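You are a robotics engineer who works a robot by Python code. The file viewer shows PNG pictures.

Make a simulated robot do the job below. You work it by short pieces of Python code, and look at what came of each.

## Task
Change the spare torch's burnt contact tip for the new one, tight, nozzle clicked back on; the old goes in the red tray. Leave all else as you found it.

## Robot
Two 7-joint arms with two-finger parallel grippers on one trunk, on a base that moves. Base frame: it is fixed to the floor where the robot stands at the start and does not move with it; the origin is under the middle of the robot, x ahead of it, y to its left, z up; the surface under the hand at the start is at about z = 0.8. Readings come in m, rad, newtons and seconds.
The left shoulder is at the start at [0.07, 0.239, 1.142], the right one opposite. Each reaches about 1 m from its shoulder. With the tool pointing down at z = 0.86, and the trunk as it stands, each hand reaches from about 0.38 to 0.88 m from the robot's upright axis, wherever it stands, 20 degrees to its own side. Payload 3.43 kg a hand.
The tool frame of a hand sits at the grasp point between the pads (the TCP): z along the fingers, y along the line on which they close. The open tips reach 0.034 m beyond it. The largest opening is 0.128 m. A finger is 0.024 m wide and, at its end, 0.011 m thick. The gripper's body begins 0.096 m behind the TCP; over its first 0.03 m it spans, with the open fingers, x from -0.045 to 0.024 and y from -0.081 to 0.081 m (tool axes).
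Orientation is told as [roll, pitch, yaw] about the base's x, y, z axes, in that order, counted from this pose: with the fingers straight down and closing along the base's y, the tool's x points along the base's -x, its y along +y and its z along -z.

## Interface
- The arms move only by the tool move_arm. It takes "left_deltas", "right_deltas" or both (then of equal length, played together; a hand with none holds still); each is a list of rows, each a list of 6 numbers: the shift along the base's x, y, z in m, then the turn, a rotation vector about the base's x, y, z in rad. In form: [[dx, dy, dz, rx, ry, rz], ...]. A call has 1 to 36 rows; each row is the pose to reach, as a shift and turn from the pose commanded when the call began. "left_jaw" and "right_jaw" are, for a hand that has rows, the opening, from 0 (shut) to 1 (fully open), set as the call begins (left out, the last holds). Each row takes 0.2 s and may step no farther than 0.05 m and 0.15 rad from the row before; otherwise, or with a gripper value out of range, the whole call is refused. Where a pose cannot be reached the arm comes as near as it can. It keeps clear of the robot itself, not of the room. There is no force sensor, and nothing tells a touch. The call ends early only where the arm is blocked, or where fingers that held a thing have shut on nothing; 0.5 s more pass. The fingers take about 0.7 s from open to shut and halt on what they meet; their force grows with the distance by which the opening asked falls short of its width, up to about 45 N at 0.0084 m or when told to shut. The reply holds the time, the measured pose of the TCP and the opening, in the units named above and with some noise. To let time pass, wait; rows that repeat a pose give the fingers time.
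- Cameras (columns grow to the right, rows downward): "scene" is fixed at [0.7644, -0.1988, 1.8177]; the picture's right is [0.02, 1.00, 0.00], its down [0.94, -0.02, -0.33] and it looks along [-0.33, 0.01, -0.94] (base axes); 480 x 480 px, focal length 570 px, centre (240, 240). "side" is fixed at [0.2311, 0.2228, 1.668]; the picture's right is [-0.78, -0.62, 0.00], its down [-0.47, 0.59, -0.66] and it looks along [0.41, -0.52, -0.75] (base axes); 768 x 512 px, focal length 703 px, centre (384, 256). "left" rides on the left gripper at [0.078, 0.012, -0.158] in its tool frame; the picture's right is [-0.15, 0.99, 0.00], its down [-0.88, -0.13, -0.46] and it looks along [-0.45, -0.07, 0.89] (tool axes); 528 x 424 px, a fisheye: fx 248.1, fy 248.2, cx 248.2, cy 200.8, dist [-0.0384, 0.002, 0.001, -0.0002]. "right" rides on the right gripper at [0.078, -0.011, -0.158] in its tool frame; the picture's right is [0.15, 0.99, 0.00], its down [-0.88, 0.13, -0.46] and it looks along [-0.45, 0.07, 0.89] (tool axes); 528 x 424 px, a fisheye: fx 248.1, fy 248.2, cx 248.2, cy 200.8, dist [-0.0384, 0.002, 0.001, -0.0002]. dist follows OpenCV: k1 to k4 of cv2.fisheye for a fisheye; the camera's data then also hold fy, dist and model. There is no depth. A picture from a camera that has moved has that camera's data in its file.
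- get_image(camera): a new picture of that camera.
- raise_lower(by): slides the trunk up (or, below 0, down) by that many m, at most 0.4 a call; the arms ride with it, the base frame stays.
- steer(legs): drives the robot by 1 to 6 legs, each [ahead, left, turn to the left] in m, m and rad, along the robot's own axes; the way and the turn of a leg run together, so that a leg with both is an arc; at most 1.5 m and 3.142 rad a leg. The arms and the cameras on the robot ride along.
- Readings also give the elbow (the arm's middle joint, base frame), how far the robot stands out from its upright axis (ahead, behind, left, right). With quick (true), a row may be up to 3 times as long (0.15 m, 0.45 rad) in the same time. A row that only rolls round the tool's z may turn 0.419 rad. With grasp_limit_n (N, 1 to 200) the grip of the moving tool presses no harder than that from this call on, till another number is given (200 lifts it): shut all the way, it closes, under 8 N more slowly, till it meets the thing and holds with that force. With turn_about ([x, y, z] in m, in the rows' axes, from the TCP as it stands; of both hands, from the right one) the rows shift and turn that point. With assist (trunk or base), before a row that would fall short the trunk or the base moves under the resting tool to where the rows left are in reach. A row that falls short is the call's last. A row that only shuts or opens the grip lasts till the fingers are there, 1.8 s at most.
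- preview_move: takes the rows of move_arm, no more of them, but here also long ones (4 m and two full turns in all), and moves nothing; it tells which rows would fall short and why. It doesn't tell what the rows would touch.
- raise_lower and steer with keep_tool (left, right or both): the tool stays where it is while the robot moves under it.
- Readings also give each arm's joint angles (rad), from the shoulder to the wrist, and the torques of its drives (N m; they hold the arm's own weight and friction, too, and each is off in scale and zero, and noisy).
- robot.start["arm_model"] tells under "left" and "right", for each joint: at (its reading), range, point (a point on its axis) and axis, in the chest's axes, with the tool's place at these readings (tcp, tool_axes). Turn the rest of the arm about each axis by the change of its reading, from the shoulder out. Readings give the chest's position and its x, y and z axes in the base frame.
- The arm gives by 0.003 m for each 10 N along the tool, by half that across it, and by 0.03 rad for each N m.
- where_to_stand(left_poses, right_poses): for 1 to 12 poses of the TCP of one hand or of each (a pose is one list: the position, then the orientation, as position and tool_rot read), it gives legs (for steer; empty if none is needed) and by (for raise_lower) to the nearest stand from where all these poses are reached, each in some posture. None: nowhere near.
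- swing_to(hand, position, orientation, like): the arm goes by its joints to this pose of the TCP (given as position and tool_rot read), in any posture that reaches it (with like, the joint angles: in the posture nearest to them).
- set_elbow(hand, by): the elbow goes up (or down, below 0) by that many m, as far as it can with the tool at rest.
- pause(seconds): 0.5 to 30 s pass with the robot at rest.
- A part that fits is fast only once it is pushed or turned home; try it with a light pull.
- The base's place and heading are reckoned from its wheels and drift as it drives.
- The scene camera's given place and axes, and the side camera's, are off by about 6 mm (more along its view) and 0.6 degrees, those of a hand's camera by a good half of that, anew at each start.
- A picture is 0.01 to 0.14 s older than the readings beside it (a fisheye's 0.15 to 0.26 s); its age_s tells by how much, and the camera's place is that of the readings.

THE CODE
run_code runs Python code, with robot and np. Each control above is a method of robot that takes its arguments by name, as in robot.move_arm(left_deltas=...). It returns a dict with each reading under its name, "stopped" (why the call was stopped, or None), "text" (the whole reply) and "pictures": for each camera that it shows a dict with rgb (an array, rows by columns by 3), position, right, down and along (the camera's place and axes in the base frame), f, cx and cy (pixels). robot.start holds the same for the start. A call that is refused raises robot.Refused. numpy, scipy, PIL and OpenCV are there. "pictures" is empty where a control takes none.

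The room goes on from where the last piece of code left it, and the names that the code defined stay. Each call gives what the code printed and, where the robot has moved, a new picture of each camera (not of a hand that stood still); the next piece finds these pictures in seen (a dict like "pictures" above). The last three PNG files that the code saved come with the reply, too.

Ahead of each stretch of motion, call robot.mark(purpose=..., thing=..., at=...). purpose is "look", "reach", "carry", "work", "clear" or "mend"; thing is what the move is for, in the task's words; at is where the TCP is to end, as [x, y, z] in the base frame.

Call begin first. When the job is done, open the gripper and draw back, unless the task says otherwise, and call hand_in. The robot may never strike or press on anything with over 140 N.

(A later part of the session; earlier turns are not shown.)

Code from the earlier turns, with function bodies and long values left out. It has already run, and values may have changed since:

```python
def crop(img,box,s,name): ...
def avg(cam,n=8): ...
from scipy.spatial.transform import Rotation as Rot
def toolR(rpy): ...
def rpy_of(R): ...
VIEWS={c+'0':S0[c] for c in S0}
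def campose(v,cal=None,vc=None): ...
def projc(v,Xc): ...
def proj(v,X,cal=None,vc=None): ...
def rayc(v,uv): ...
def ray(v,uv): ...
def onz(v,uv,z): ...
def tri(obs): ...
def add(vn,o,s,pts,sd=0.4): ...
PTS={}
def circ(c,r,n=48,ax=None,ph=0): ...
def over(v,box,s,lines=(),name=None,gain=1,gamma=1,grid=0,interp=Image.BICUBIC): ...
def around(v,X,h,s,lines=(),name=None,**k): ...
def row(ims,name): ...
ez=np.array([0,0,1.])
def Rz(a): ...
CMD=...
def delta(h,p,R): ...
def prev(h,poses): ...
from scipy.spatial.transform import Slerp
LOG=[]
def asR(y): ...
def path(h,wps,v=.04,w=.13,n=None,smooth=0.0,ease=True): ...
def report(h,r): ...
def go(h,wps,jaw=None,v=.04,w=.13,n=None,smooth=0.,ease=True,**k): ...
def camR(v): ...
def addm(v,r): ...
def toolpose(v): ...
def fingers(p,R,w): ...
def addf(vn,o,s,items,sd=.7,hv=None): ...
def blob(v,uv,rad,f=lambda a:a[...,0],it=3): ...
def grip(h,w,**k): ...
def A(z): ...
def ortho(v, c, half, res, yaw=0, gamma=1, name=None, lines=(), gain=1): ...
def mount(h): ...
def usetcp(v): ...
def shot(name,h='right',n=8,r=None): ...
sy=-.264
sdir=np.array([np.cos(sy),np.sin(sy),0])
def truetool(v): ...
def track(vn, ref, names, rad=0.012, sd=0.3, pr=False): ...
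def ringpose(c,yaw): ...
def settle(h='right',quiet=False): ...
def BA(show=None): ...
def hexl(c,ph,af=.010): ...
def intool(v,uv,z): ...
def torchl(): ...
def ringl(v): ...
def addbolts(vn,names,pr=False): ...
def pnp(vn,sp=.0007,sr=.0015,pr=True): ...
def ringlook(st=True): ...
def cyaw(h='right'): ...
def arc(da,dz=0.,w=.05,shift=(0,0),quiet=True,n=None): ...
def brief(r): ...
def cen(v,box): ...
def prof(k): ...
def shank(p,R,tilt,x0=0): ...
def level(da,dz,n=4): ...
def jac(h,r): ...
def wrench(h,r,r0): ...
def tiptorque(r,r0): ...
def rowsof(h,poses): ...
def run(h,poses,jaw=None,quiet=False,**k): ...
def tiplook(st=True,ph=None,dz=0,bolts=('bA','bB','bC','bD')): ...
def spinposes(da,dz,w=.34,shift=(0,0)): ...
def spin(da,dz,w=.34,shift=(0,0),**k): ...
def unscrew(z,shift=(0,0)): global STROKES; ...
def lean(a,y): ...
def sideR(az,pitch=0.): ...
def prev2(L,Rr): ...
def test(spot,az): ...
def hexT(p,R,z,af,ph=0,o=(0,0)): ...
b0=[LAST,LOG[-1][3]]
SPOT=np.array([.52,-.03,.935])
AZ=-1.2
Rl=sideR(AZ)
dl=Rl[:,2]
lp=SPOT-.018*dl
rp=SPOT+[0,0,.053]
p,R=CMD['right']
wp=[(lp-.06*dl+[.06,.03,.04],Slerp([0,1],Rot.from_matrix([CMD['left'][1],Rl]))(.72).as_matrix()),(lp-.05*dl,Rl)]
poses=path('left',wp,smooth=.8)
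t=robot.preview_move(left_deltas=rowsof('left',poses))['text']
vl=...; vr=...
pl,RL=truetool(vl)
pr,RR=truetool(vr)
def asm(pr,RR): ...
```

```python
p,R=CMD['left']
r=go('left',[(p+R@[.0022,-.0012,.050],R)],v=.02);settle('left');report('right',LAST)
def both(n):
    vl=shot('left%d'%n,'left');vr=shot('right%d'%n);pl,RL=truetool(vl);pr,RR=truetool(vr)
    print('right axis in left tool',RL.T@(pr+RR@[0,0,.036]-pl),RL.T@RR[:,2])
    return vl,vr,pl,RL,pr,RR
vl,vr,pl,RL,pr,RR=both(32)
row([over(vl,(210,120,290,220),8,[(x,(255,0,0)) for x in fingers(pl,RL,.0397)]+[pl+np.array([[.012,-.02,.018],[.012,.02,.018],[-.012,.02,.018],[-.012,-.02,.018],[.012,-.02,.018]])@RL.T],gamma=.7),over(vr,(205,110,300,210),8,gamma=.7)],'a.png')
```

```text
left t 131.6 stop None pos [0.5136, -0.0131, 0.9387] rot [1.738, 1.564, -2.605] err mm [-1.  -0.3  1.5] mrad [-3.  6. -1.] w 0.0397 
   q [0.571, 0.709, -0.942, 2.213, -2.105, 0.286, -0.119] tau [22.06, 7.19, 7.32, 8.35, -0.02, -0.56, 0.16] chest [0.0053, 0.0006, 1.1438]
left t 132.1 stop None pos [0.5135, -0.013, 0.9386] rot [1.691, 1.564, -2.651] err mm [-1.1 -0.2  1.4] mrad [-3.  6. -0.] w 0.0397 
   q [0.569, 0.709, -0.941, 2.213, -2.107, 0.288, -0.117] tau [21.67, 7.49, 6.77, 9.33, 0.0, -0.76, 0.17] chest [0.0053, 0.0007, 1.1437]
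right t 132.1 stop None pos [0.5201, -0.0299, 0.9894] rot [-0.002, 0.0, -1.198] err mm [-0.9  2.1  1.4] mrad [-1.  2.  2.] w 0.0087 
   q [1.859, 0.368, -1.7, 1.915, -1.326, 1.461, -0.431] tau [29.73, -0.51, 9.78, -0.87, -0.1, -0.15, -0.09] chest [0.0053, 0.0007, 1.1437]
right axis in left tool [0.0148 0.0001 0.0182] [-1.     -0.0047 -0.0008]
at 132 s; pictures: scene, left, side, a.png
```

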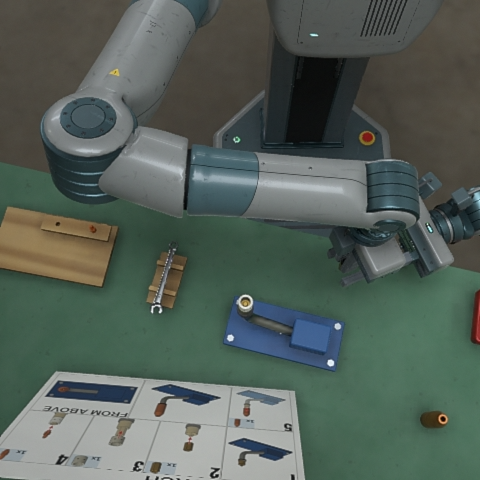

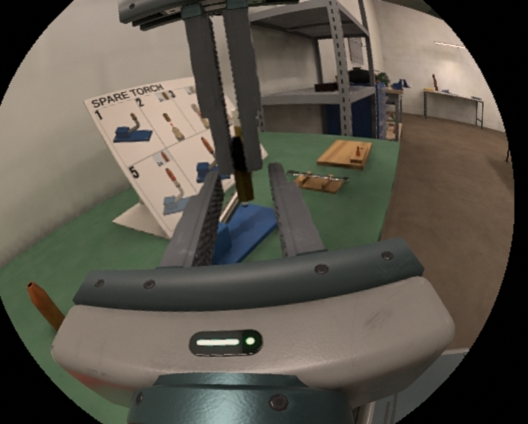

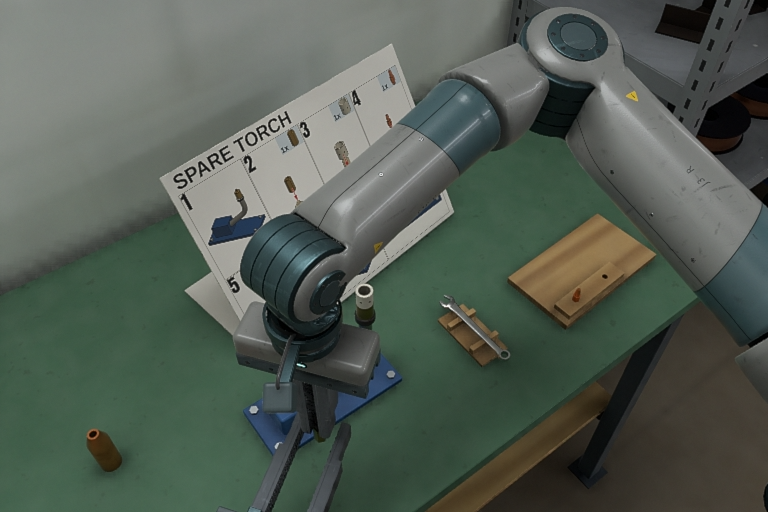

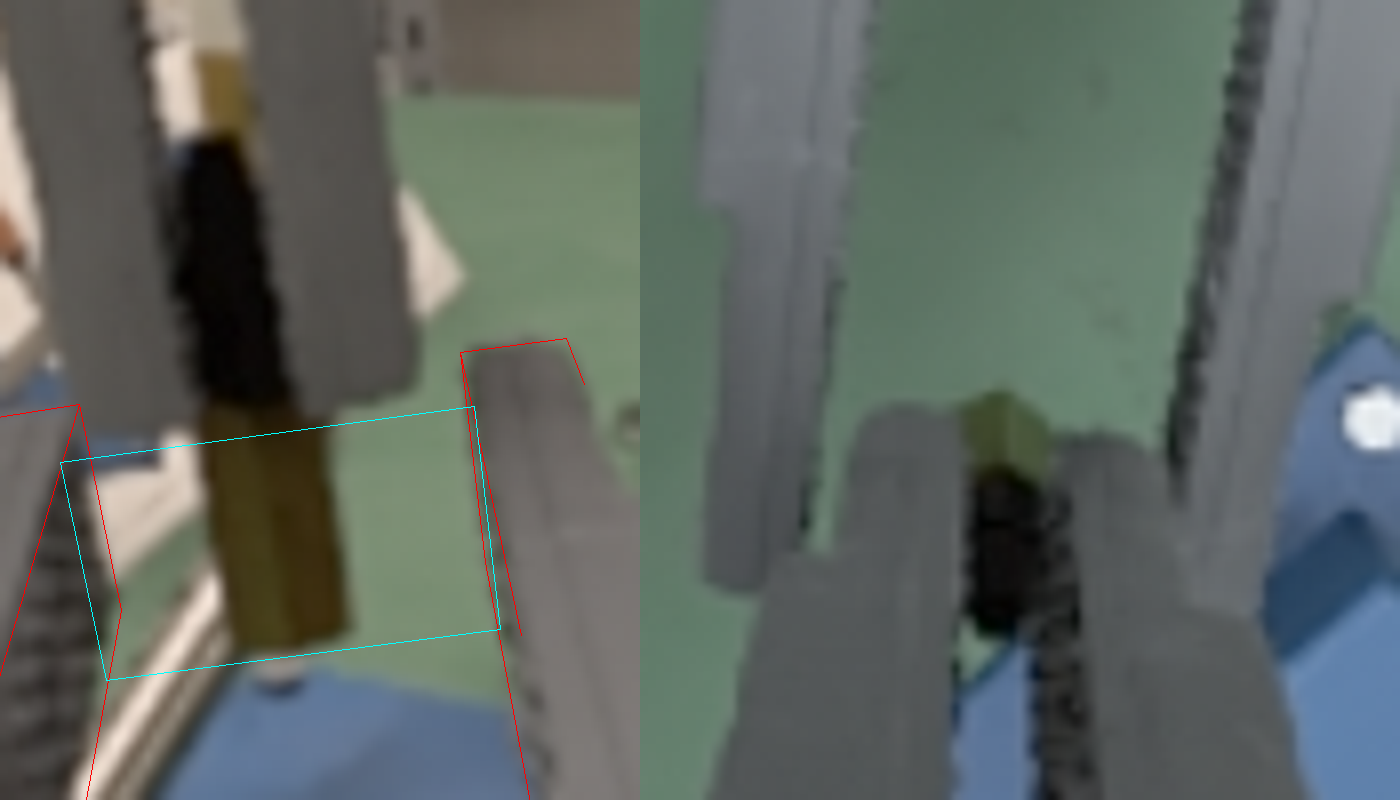

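```python
p,R=CMD['left']
run('left',[(p+R@[0,-.0006,0],R)],jaw=.02,quiet=True)
r=grip('left',0.0);report('right',r);b0=[r]
def twist(da,dz=0,w=.05):
    p,R=CMD['right'];n=max(1,int(np.ceil(abs(da)/w-1e-9)))
    r=run('right',[(p+[0,0,dz*i/n],Rz(da*i/n)@R) for i in range(1,n+1)],quiet=True);return tw(r)
def tw(r):
    o=[]
    for h in('right','left'):
        e=np.array(r[h+'_position'])-CMD[h][0];er=Rot.from_matrix(toolR(r[h+'_tool_rot'])@CMD[h][1].T).as_rotvec()
        o+=[h[0],np.round(e*1e3,1),np.round(er*1e3),r[h+'_gripper_width']]
    print('yaw %.3f'%cyaw(),*o,'tau7',r['right_joint torques'][6],'L',r['left_joint torques'][3:],r['stopped']);return r
if .0115<r['left_gripper_width']<.0135:
    robot.mark(purpose='work',thing='burnt contact tip',at=CMD['right'][0].tolist())
    for i in range(6):
        r=twist(.05)
        if r['right_gripper_width']>.0102 or r['left_gripper_width']>.0138 or r['stopped']: break
vl,vr,pl,RL,pr,RR=both(33)
row([over(vl,(210,120,290,220),8,gamma=.6),over(vr,(205,110,300,210),8,gamma=.6)],'a.png')
```

```text
left t 133.2 stop None pos [0.5137, -0.013, 0.939] rot [2.982, 1.568, -1.36] err mm [-1.5 -0.4  1.8] mrad [-3. -1. -0.] w 0.0122 
   q [0.571, 0.709, -0.944, 2.211, -2.105, 0.281, -0.124] tau [22.28, 7.71, 6.68, 9.2, 0.05, -0.65, 0.19] chest [0.0053, 0.0007, 1.1438]
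right t 133.2 stop None pos [0.52, -0.0301, 0.9894] rot [-0.002, -0.001, -1.198] err mm [-1.   1.9  1.4] mrad [-2.  2.  2.] w 0.0087 
   q [1.861, 0.368, -1.7, 1.915, -1.326, 1.461, -0.429] tau [30.23, -1.06, 9.61, -0.85, -0.31, -0.4, -0.04] chest [0.0053, 0.0007, 1.1438]
yaw -1.150 r [-0.9  2.4  1.2] [-4.  1. -8.] 0.0087 l [-1.4 -0.1  1.7] [-5. -1.  5.] 0.0122 tau7 -0.28 L [8.44, 0.13, -0.57, 0.16] None
yaw -1.100 r [-1.1  2.1  0.9] [-2. -2. -4.] 0.0086 l [-1.5 -0.2  1.4] [-3. -3.  4.] 0.0122 tau7 -0.27 L [7.04, -0.17, -0.52, 0.18] None
yaw -1.050 r [-1.3  2.4  1. ] [ -2.  -5. -10.] 0.0085 l [-1.6 -0.   1.4] [-4. -4.  2.] 0.0122 tau7 -0.39 L [7.05, 0.07, -0.76, 0.1] None
yaw -1.000 r [-0.7  1.4  0.2] [-1.  3. -9.] 0.0091 l [-1.7  0.8  0.8] [-5. -3.  5.] 0.0122 tau7 -0.37 L [6.13, -0.11, -0.6, -0.03] None
yaw -0.950 r [-0.8  1.2  0.1] [-2. -0. -9.] 0.0094 l [-1.7  0.7  0.8] [-3. -3.  5.] 0.0122 tau7 -0.46 L [7.55, 0.04, -0.7, 0.17] None
yaw -0.900 r [-1.1  1.2  0.2] [ 0. -4. -9.] 0.0095 l [-1.8  0.6  0.9] [-4. -4.  2.] 0.0122 tau7 -0.46 L [6.96, 0.07, -0.69, 0.21] None
right axis in left tool [0.014  0.0006 0.02  ] [-1.     -0.0008 -0.0041]
at 138 s; pictures: scene, right, left, side, a.png
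```

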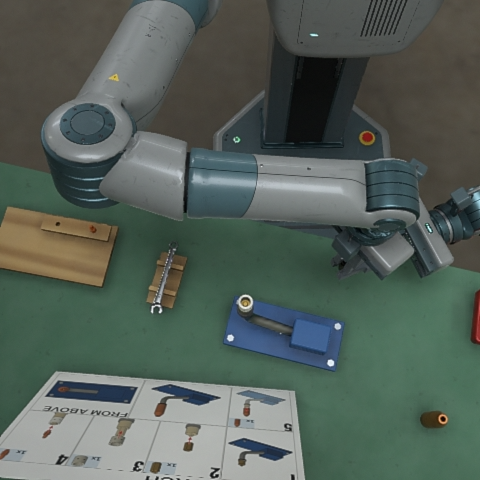

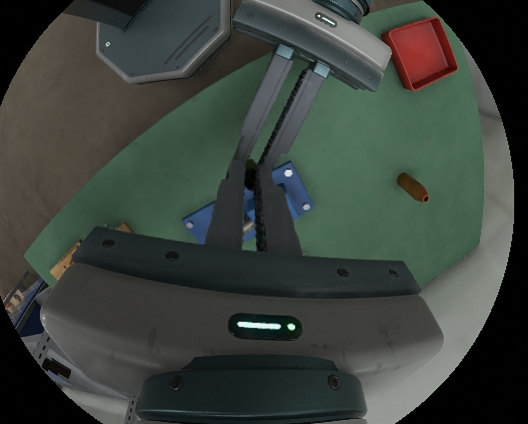

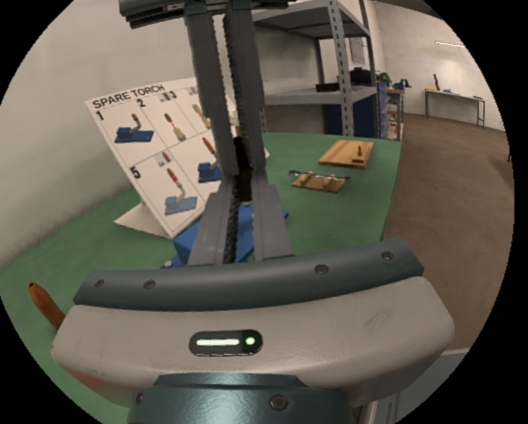

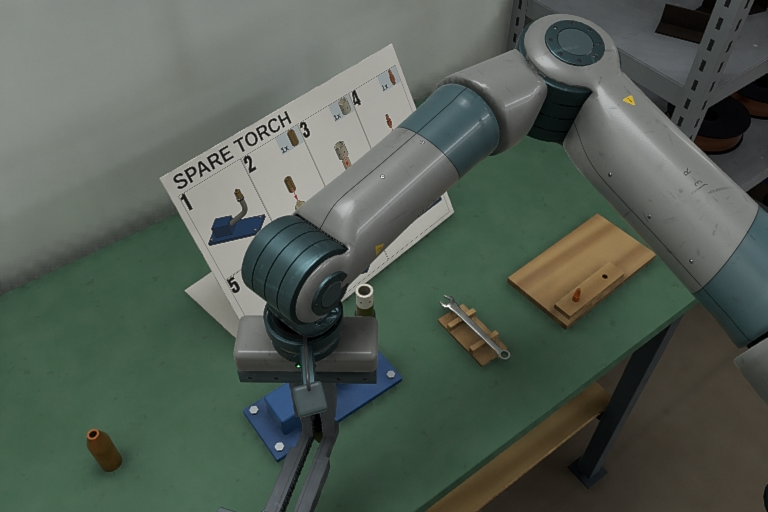

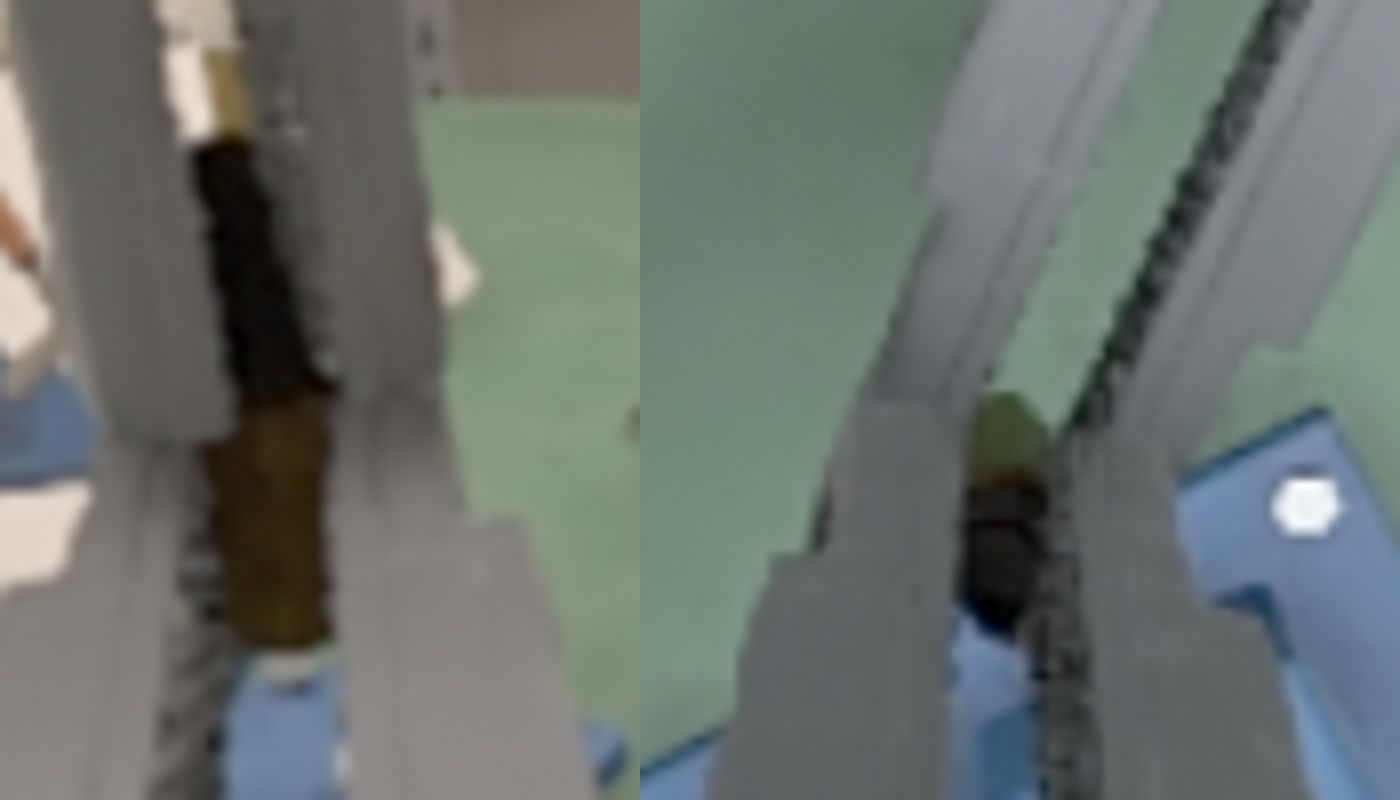

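```python
robot.mark(purpose='clear',thing='burnt contact tip',at=(CMD['right'][0]+[0,0,.045]).tolist())
grip('right',.03,quiet=True)
r=go('right',[(CMD['right'][0]+[0,0,.045],-.8)],v=.03,quiet=True);settle(quiet=True);tw(LAST)
vl,vr,pl,RL,pr,RR=both(34)
row([over(vl,(215,130,275,210),10,gamma=.55),over(vr,(220,125,280,205),10,gamma=.55)],'a.png')
VIEWS['side34']=avg('side',3);VIEWS['scene34']=avg('scene',3)
ring=PTS['ring'].copy();c=ring+.062*sdir;c[2]=.8175;sl_=np.cross(ez,sdir)
L=[np.array([ring,ring+.125*sdir])]+[np.array([ring+d*sdir-.02*sl_,ring+d*sdir+.02*sl_]) for d in(0,.052,.076)]
row([ortho(VIEWS[k],c,(.03,.08),.00016,sy,.8,lines=L) for k in('side5','side21','right21','right29')],'b.png')
```

```text
yaw -0.800 r [-2.2  2.8 -0.1] [-1. -3. -5.] 0.0298 l [-1.7  0.5  1.1] [-2. -2.  0.] 0.0122 tau7 -0.06 L [9.76, 0.05, -0.83, 0.27] None
right axis in left tool [0.0586 0.0011 0.0181] [-1.     -0.0014 -0.0003]
at 140 s; pictures: scene, right, left, side, a.png, b.png
```

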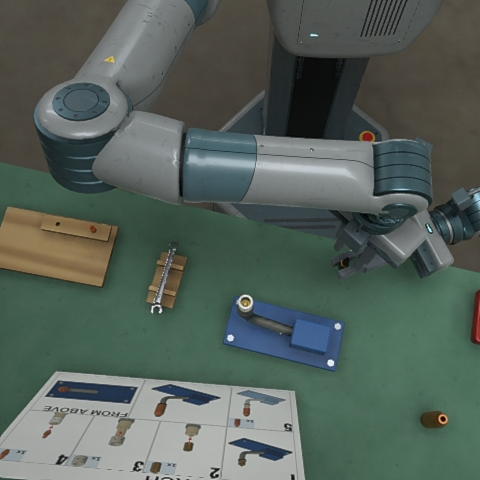

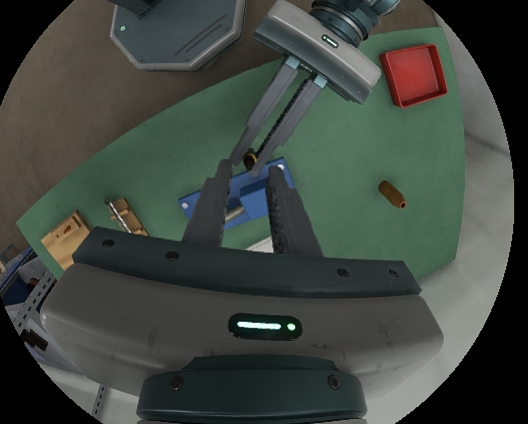

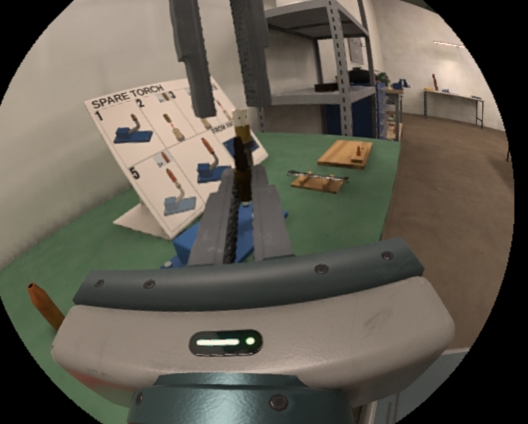

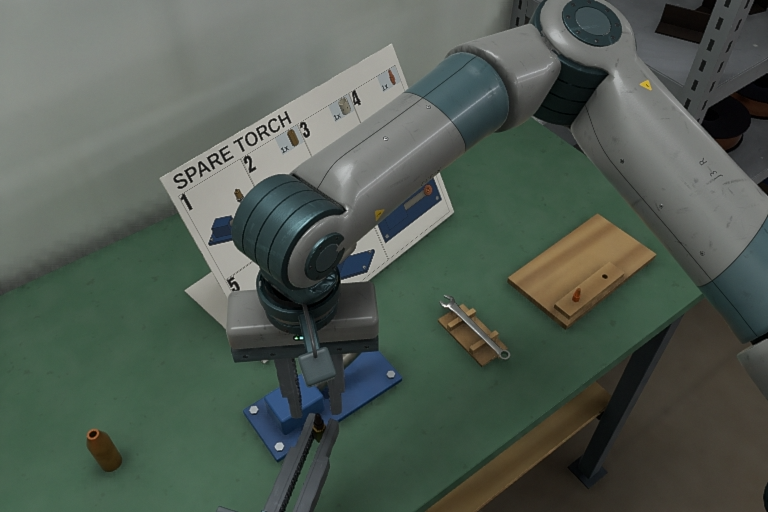

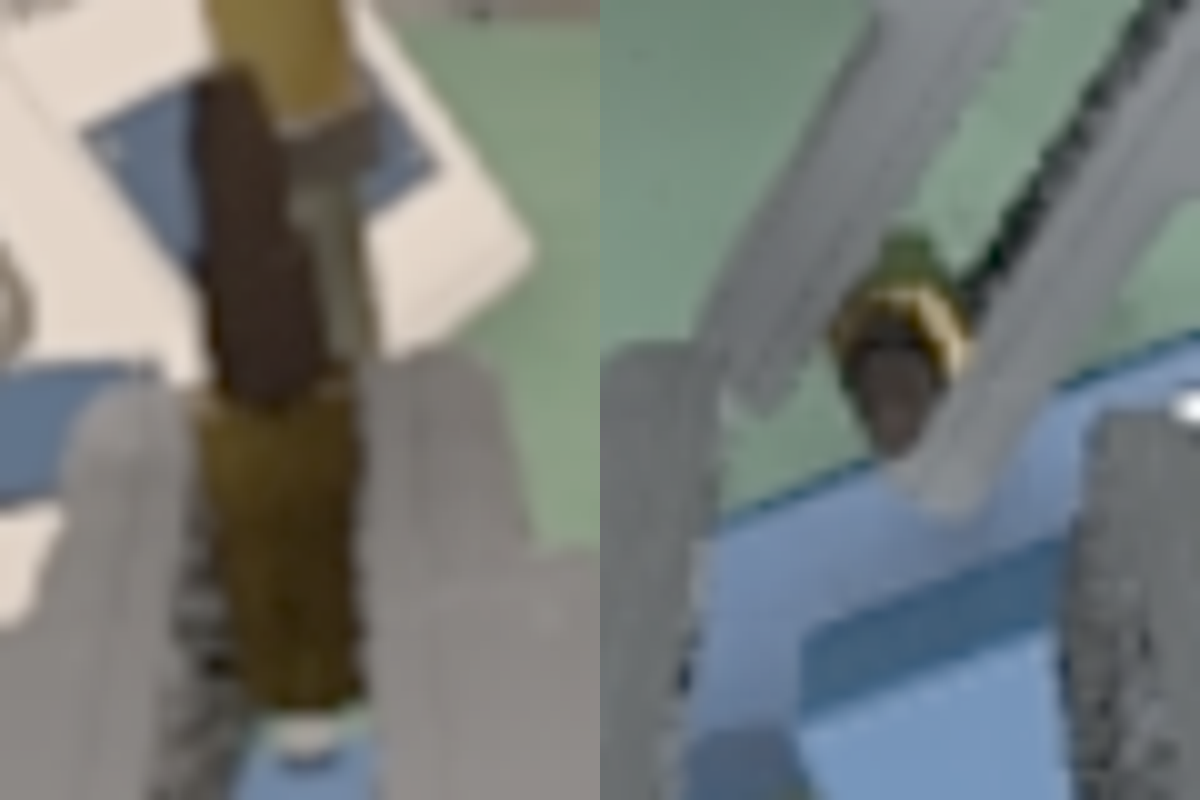

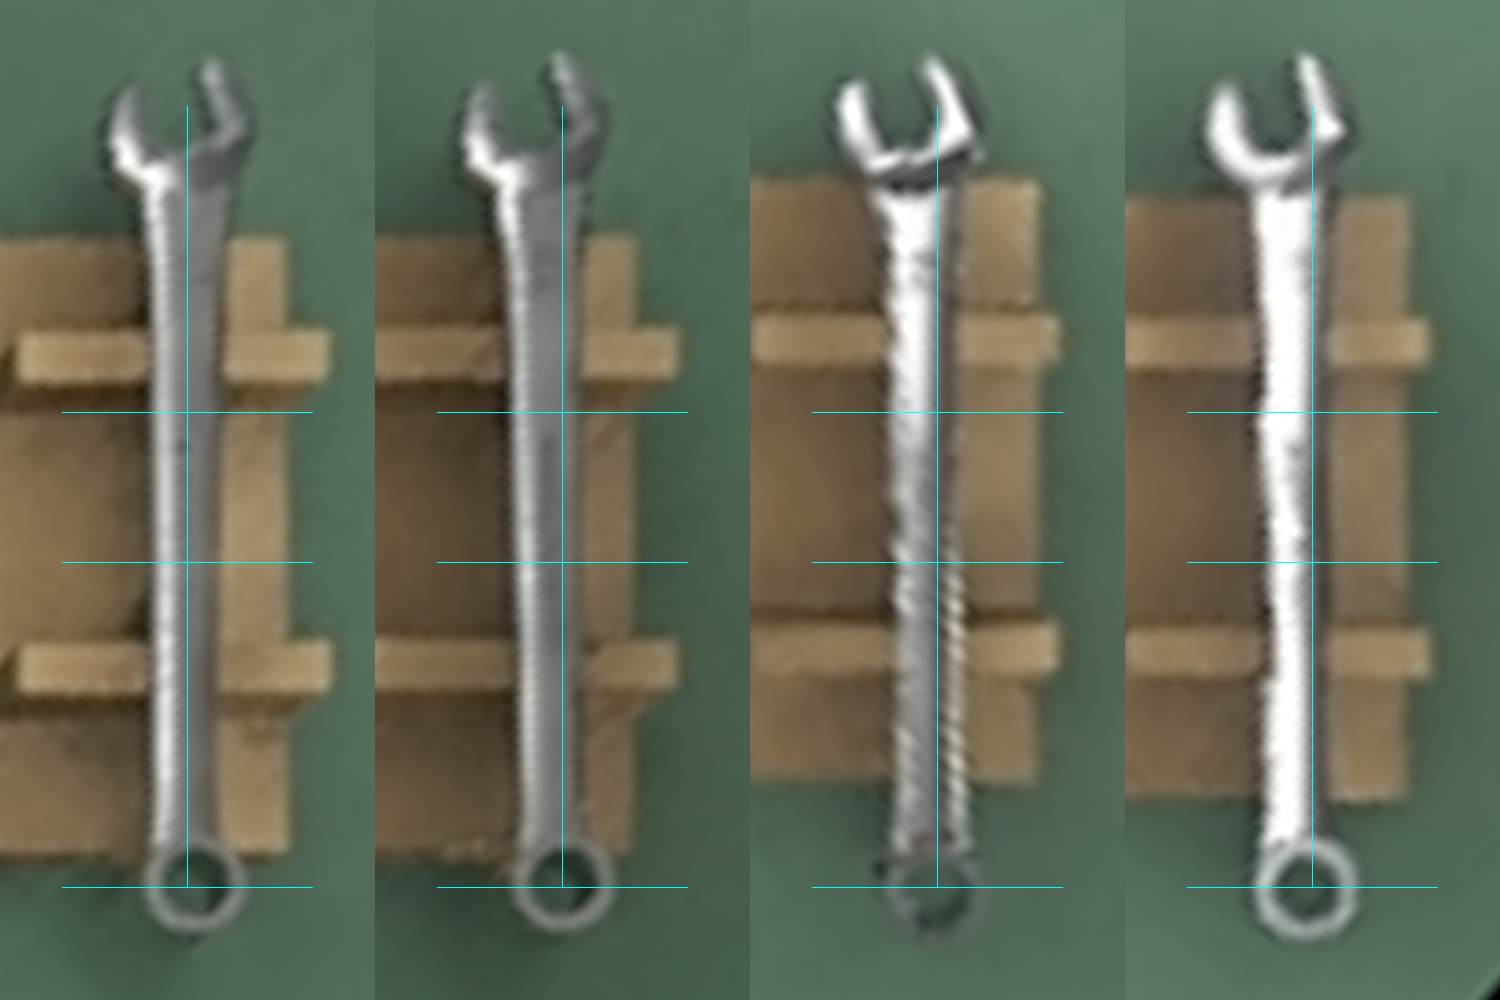

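```python
sy2=-.242;sd2=np.array([np.cos(sy2),np.sin(sy2),0]);ring2=PTS['ring']+.0010*sl_;G=ring2+.063*sd2;G[2]=.8422;print(G)
robot.mark(purpose='reach',thing='spanner',at=G.tolist())
Gc=G+[.0012,-.0015,0]
r=go('right',[((.51,-.25,1.01),-.42),(Gc+[0,0,.085],sy2),(Gc,sy2)],jaw=.034,smooth=.6,v=.035);settle()
v=shot('right35');addbolts('right35',['bA','hole']);track('right35','right8',['K2','K3','B2','B3'],.009);p,R=pnp('right35')
over(v,(200,70,310,260),5,fingers(p,R,.034)+[(p+np.array([[.063,0,p[2]-.818],[-.06,0,p[2]-.818]])@R.T,(255,0,0))],name='a.png',gamma=.8)
```

```text
[ 0.5039 -0.3366  0.8422]
right t 144.4 stop None pos [0.5037, -0.3348, 0.8434] rot [-0.002, 0.002, -0.248] err mm [-1.4  3.3  1.2] mrad [-1.  2. -6.] w 0.0344 
   q [1.574, 1.08, -1.756, 2.098, -1.663, 1.41, -1.868] tau [21.96, -0.59, 9.36, 1.07, -0.19, -0.17, -0.04] chest [0.0035, -0.0009, 1.1428]
right t 144.9 stop None pos [0.5036, -0.3351, 0.843] rot [-0.002, 0.002, -0.248] err mm [-1.5  3.   0.8] mrad [-1.  2. -6.] w 0.0344 
   q [1.573, 1.08, -1.756, 2.098, -1.663, 1.41, -1.869] tau [22.01, -0.31, 9.36, 0.96, -0.13, -0.1, -0.09] chest [0.0035, -0.0009, 1.1428]
right35 6 tcp [ 0.5038 -0.3359  0.8426] d [ 0.2 -0.8 -0.4] rpy [-0.0006  0.002  -0.2486] rms 0.55
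at 145 s; pictures: scene, right, left, side, a.png
```

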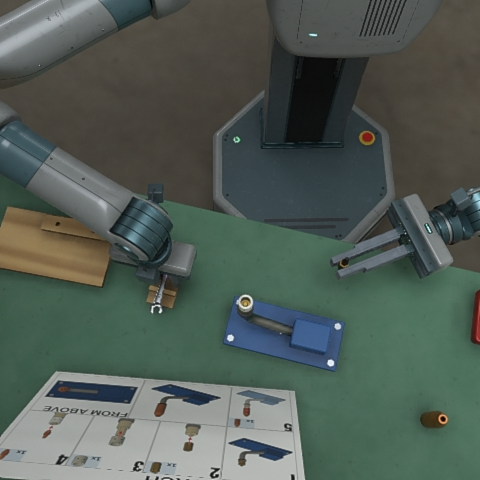

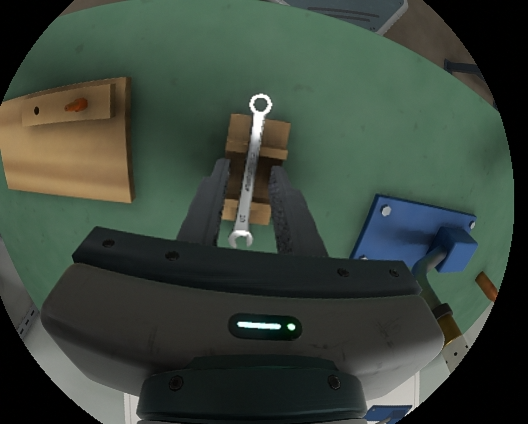

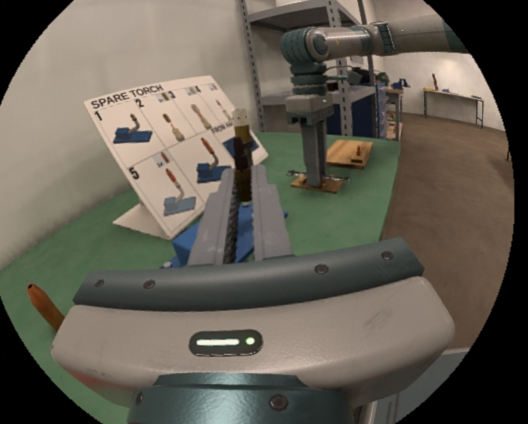

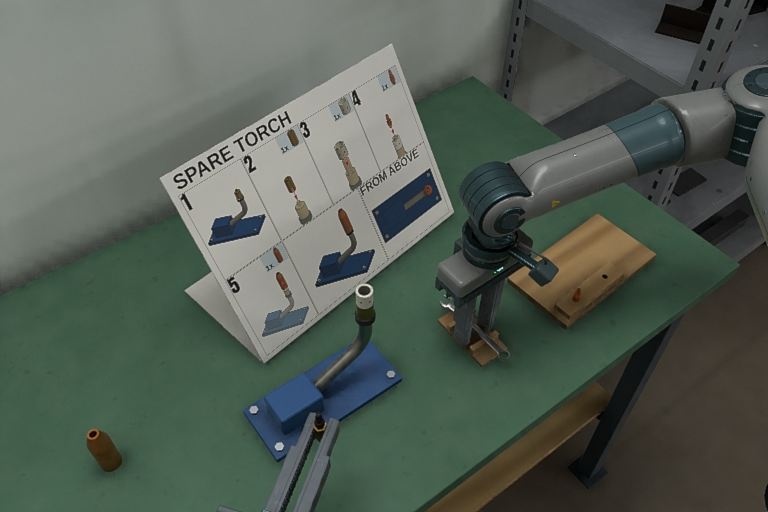

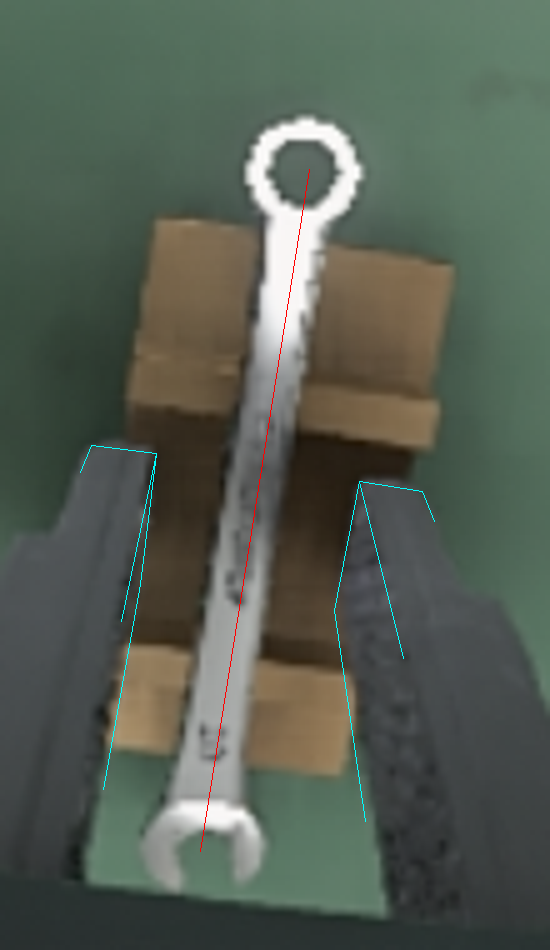

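```python
r=grip('right',0.0);SP_CMD=(CMD['right'][0].copy(),CMD['right'][1].copy())
RT=np.array([.0625,0.,.0242]);RT0=RT.copy()
addbolts('right34',['bA']);pnp('right34')
TT=tri([('right34',(249.2,168.2)),('left34',(237.2,137.2))]);print('tip top',TT,[proj(VIEWS[k],TT) for k in('right34','left34')])
Y=AZ+np.pi/3+.02;tgt=ringpose(TT+[.001,-.002,.018],Y)
robot.mark(purpose='carry',thing='spanner',at=ringpose(TT-[0,0,.015],Y)[0].tolist())
p0=CMD['right'][0]
if .009<r['right_gripper_width']<.0105:
    r=go('right',[(p0+[0,0,.09],sy2),((.515,-.30,1.045),-.22),((.565,-.10,1.06),-.16),tgt],smooth=.6,v=.038);settle();tw(LAST)
    vl,vr,pl,RL,pr,RR=both(36);s=VIEWS['side36']=avg('side',3)
    row([over(vr,(237,80,287,130),14,[TT],gamma=.6),over(vl,(212,100,272,180),9,ringl(vr)[::2],gamma=.6)],'a.png')
    around(s,TT,30,12,ringl(vr)[::2]+[TT],name='b.png',gamma=.6)
```

```text
right t 145.5 stop None pos [0.5038, -0.3346, 0.842] rot [0.004, 0.004, -0.24] err mm [-1.3  3.5 -0.2] mrad [5. 3. 2.] w 0.0098 
   q [1.573, 1.08, -1.756, 2.098, -1.662, 1.41, -1.876] tau [21.88, -0.96, 9.37, 0.86, -0.09, -0.13, -0.14] chest [0.0035, -0.0009, 1.1428]
right34 1 tcp [ 0.5194 -0.0294  1.0332] d [ 0.6 -0.2  0.3] rpy [ 0.0011 -0.0037 -0.8046] rms 0.43
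tip top [ 0.5194 -0.0292  0.9794] [array([249.7529, 168.5194]), array([238.0126, 137.2078])]
right t 149.7 stop None pos [0.5804, -0.0359, 1.0205] rot [0.0, -0.001, -0.137] err mm [-1.9  3.5 -1.1] mrad [-0. -1. -4.] w 0.0098 
   q [1.826, 0.354, -1.606, 1.702, -1.333, 1.592, -1.66] tau [31.22, -0.45, 9.9, -0.79, -0.1, -0.09, -0.12] chest [0.0043, 0.0013, 1.1412]
right t 150.2 stop None pos [0.5804, -0.036, 1.0205] rot [0.0, -0.001, -0.137] err mm [-1.9  3.4 -1.1] mrad [-0. -1. -4.] w 0.0098 
   q [1.826, 0.356, -1.606, 1.702, -1.333, 1.592, -1.66] tau [31.8, -0.48, 9.92, -0.73, -0.11, -0.13, -0.07] chest [0.0043, 0.0014, 1.1412]
yaw -0.133 r [-1.9  3.4 -1.1] [-0. -1. -4.] 0.0098 l [-1.5  0.2  1.8] [-1. -1. -3.] 0.0122 tau7 -0.07 L [9.68, -0.01, -0.63, 0.16] None
right axis in left tool [ 0.0454 -0.0538  0.0461] [-1.     -0.0004 -0.0012]
side origin (287, 385) s 12
at 150 s; pictures: scene, right, left, side, a.png, b.png
```

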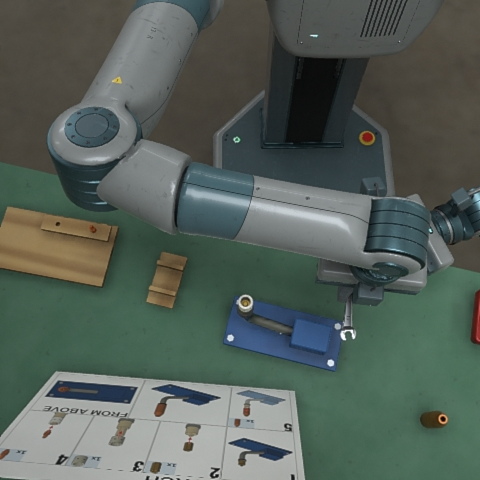

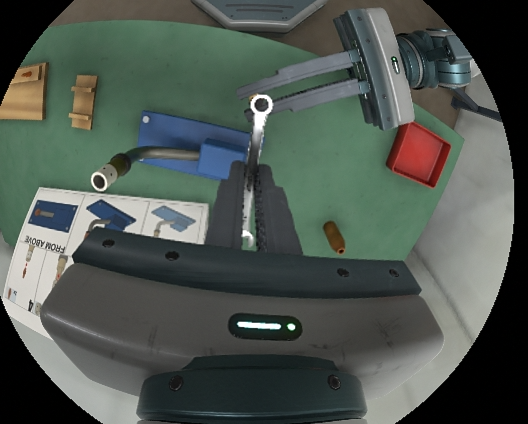

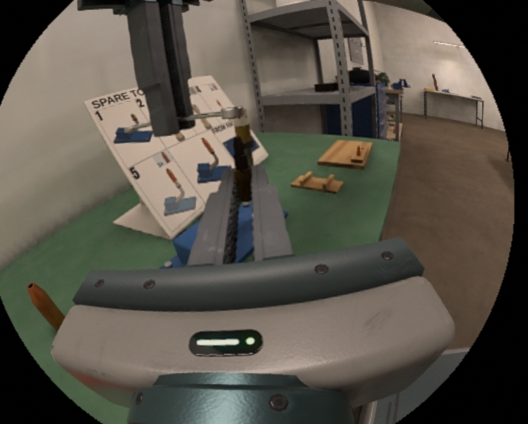

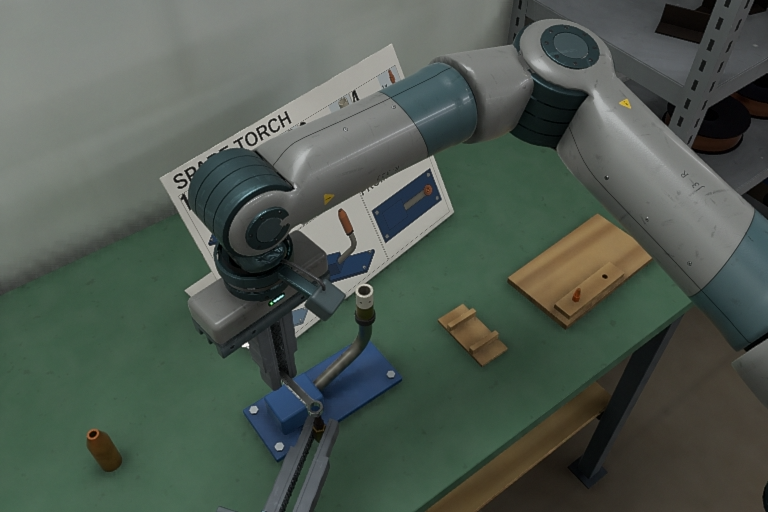

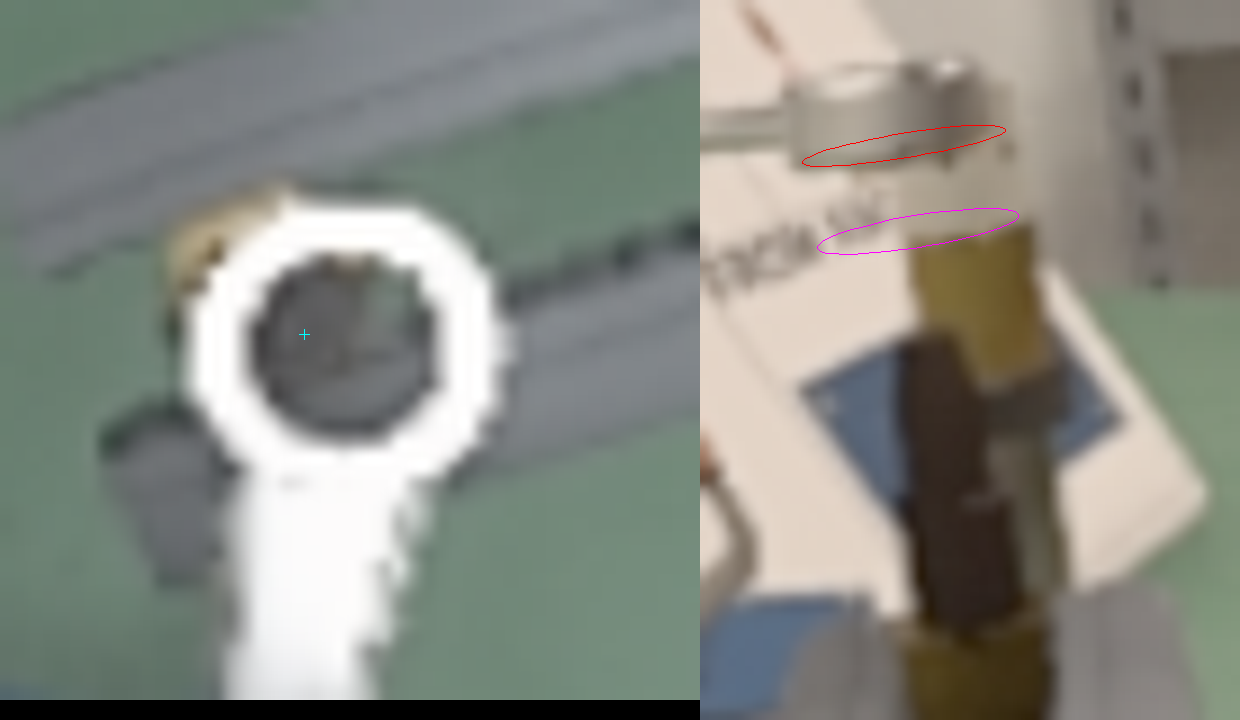

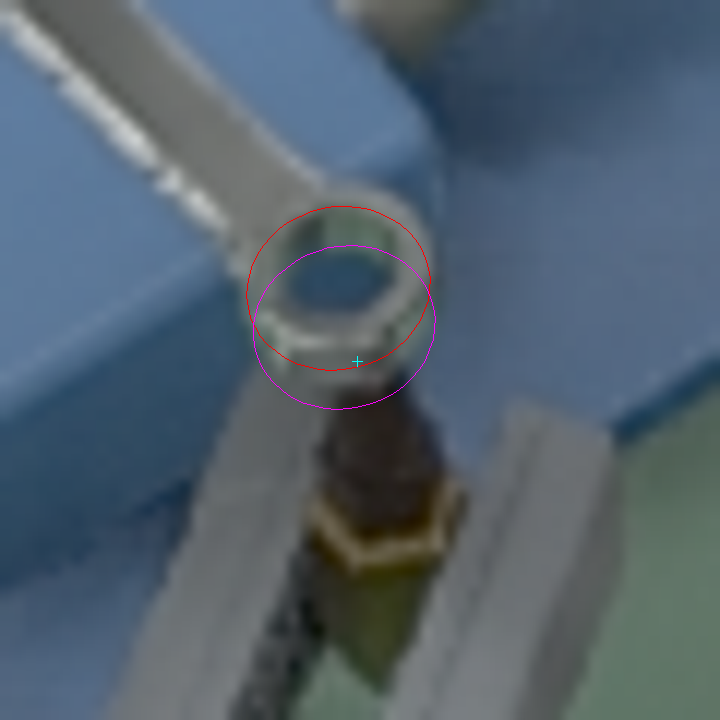

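```python
addbolts('right36',['bA'],True);track('right36','right9',['K2','K3'],.014,.35,True);pr,RR=pnp('right36')
row([over(VIEWS['right%d'%k],(230,85,280,255),6,gamma=1) for k in(10,15,35,36)],'a.png')
over(vl,(110,80,270,180),8,shank(pr+RR@[0,0,.0024],RR,0)[:2]+[(x,(255,0,0)) for x in fingers(pr,RR,.0098)]+[circ(A(.9795),.0105),circ(A(.9565),.0105)],name='b.png',gamma=.7)
over(s,(250,350,345,450),9,shank(pr+RR@[0,0,.0024],RR,0)[:2]+[(x,(255,0,0)) for x in fingers(pr,RR,.0098)+fingers(pl,RL,.0122)],name='c.png',gamma=.6)
```

```text
right36 bA [ 0.4554 -0.7959]
K2 [-1.6128  1.3506  0.    ] 0.8818753
K3 [-1.0308  1.247   0.    ] 0.96761394
right36 3 tcp [ 0.5811 -0.0365  1.0207] d [ 0.7 -0.5  0.2] rpy [-0.0006 -0.0017 -0.136 ] rms 0.38
at 150 s; pictures: a.png, b.png, c.png
```

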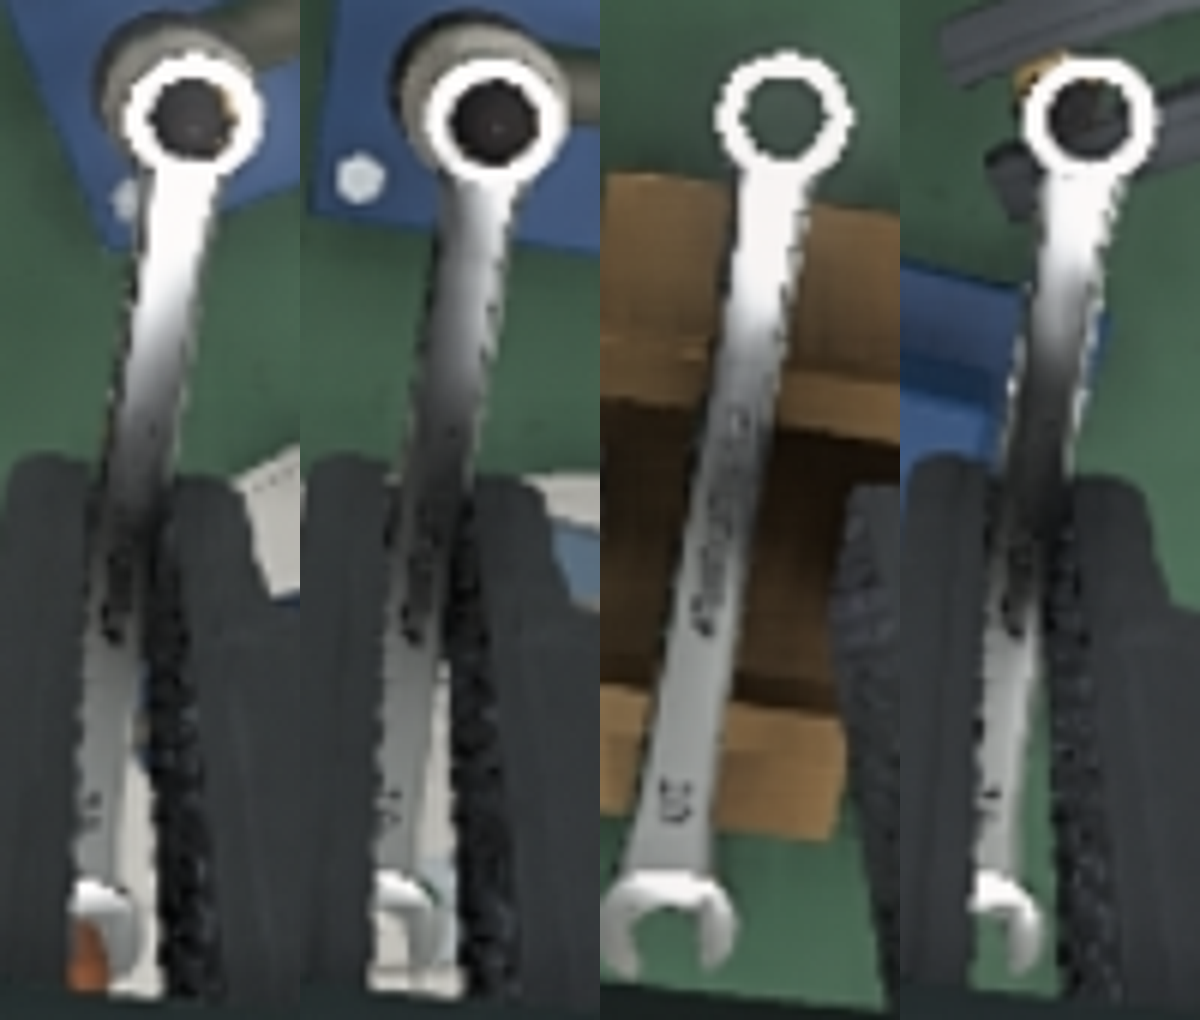

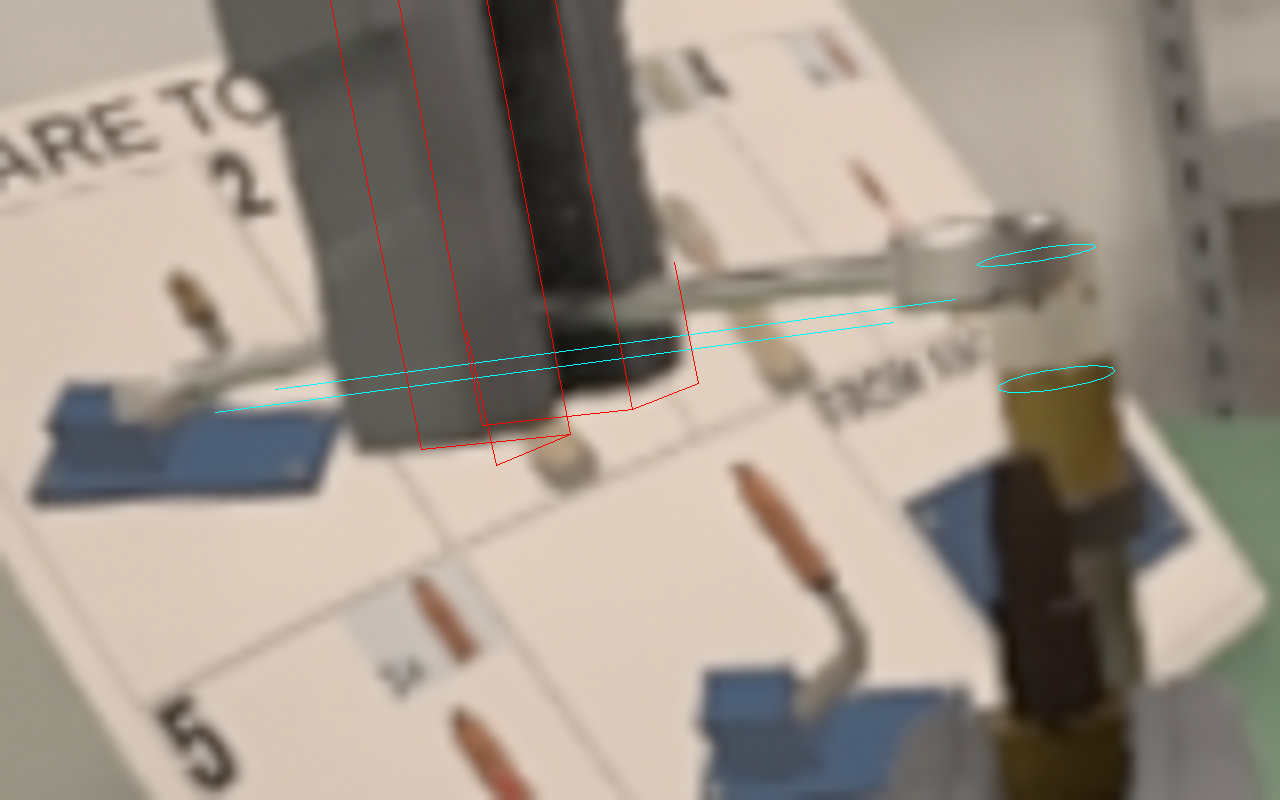

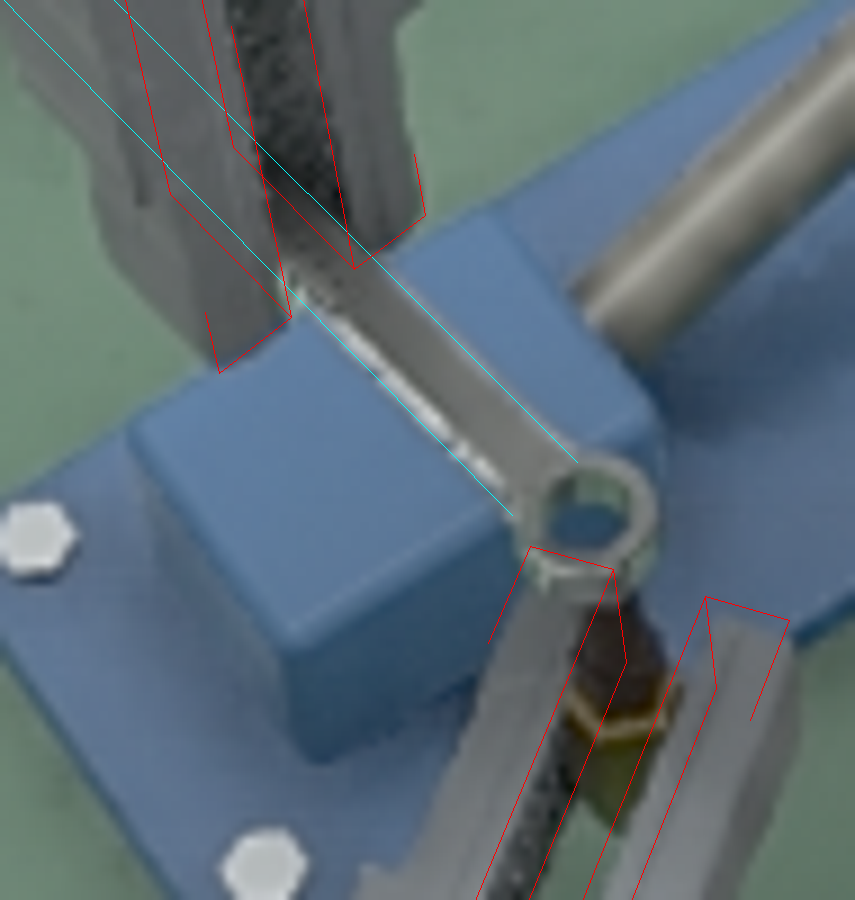

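```python
RT=intool(vr,(261.6,104.85),.0225);print(RT);rc=pr+RR@RT;print(rc)
zt=rc[2]-.0207
a=onz(VIEWS['right34'],(249.2,168.2),zt);b=onz(vr,(237+296/14,80+337/14),zt);print(a,b)
TT=b
def tipl(TT,ph=AZ,hp=AZ): return [circ(TT,.0025),hexl(TT-.015*ez,ph),(hexl(TT-.025*ez,hp,.013),(255,255,0))]
row([over(vr,(237,80,287,130),14,tipl(TT)+ringl(vr)[:1],gamma=.6),over(VIEWS['right34'],(230,140,270,180),16,tipl(TT),gamma=.6)],'a.png')
around(s,TT,25,14,tipl(TT)+ringl(vr)[::2],name='b.png',gamma=.6)
```

```text
[ 0.0624 -0.0003  0.0225]
[ 0.5193 -0.0283  0.9981]
[ 0.5194 -0.0298  0.9774] [ 0.5205 -0.0301  0.9774]
side origin (292, 390) s 14
at 150 s; pictures: a.png, b.png
```

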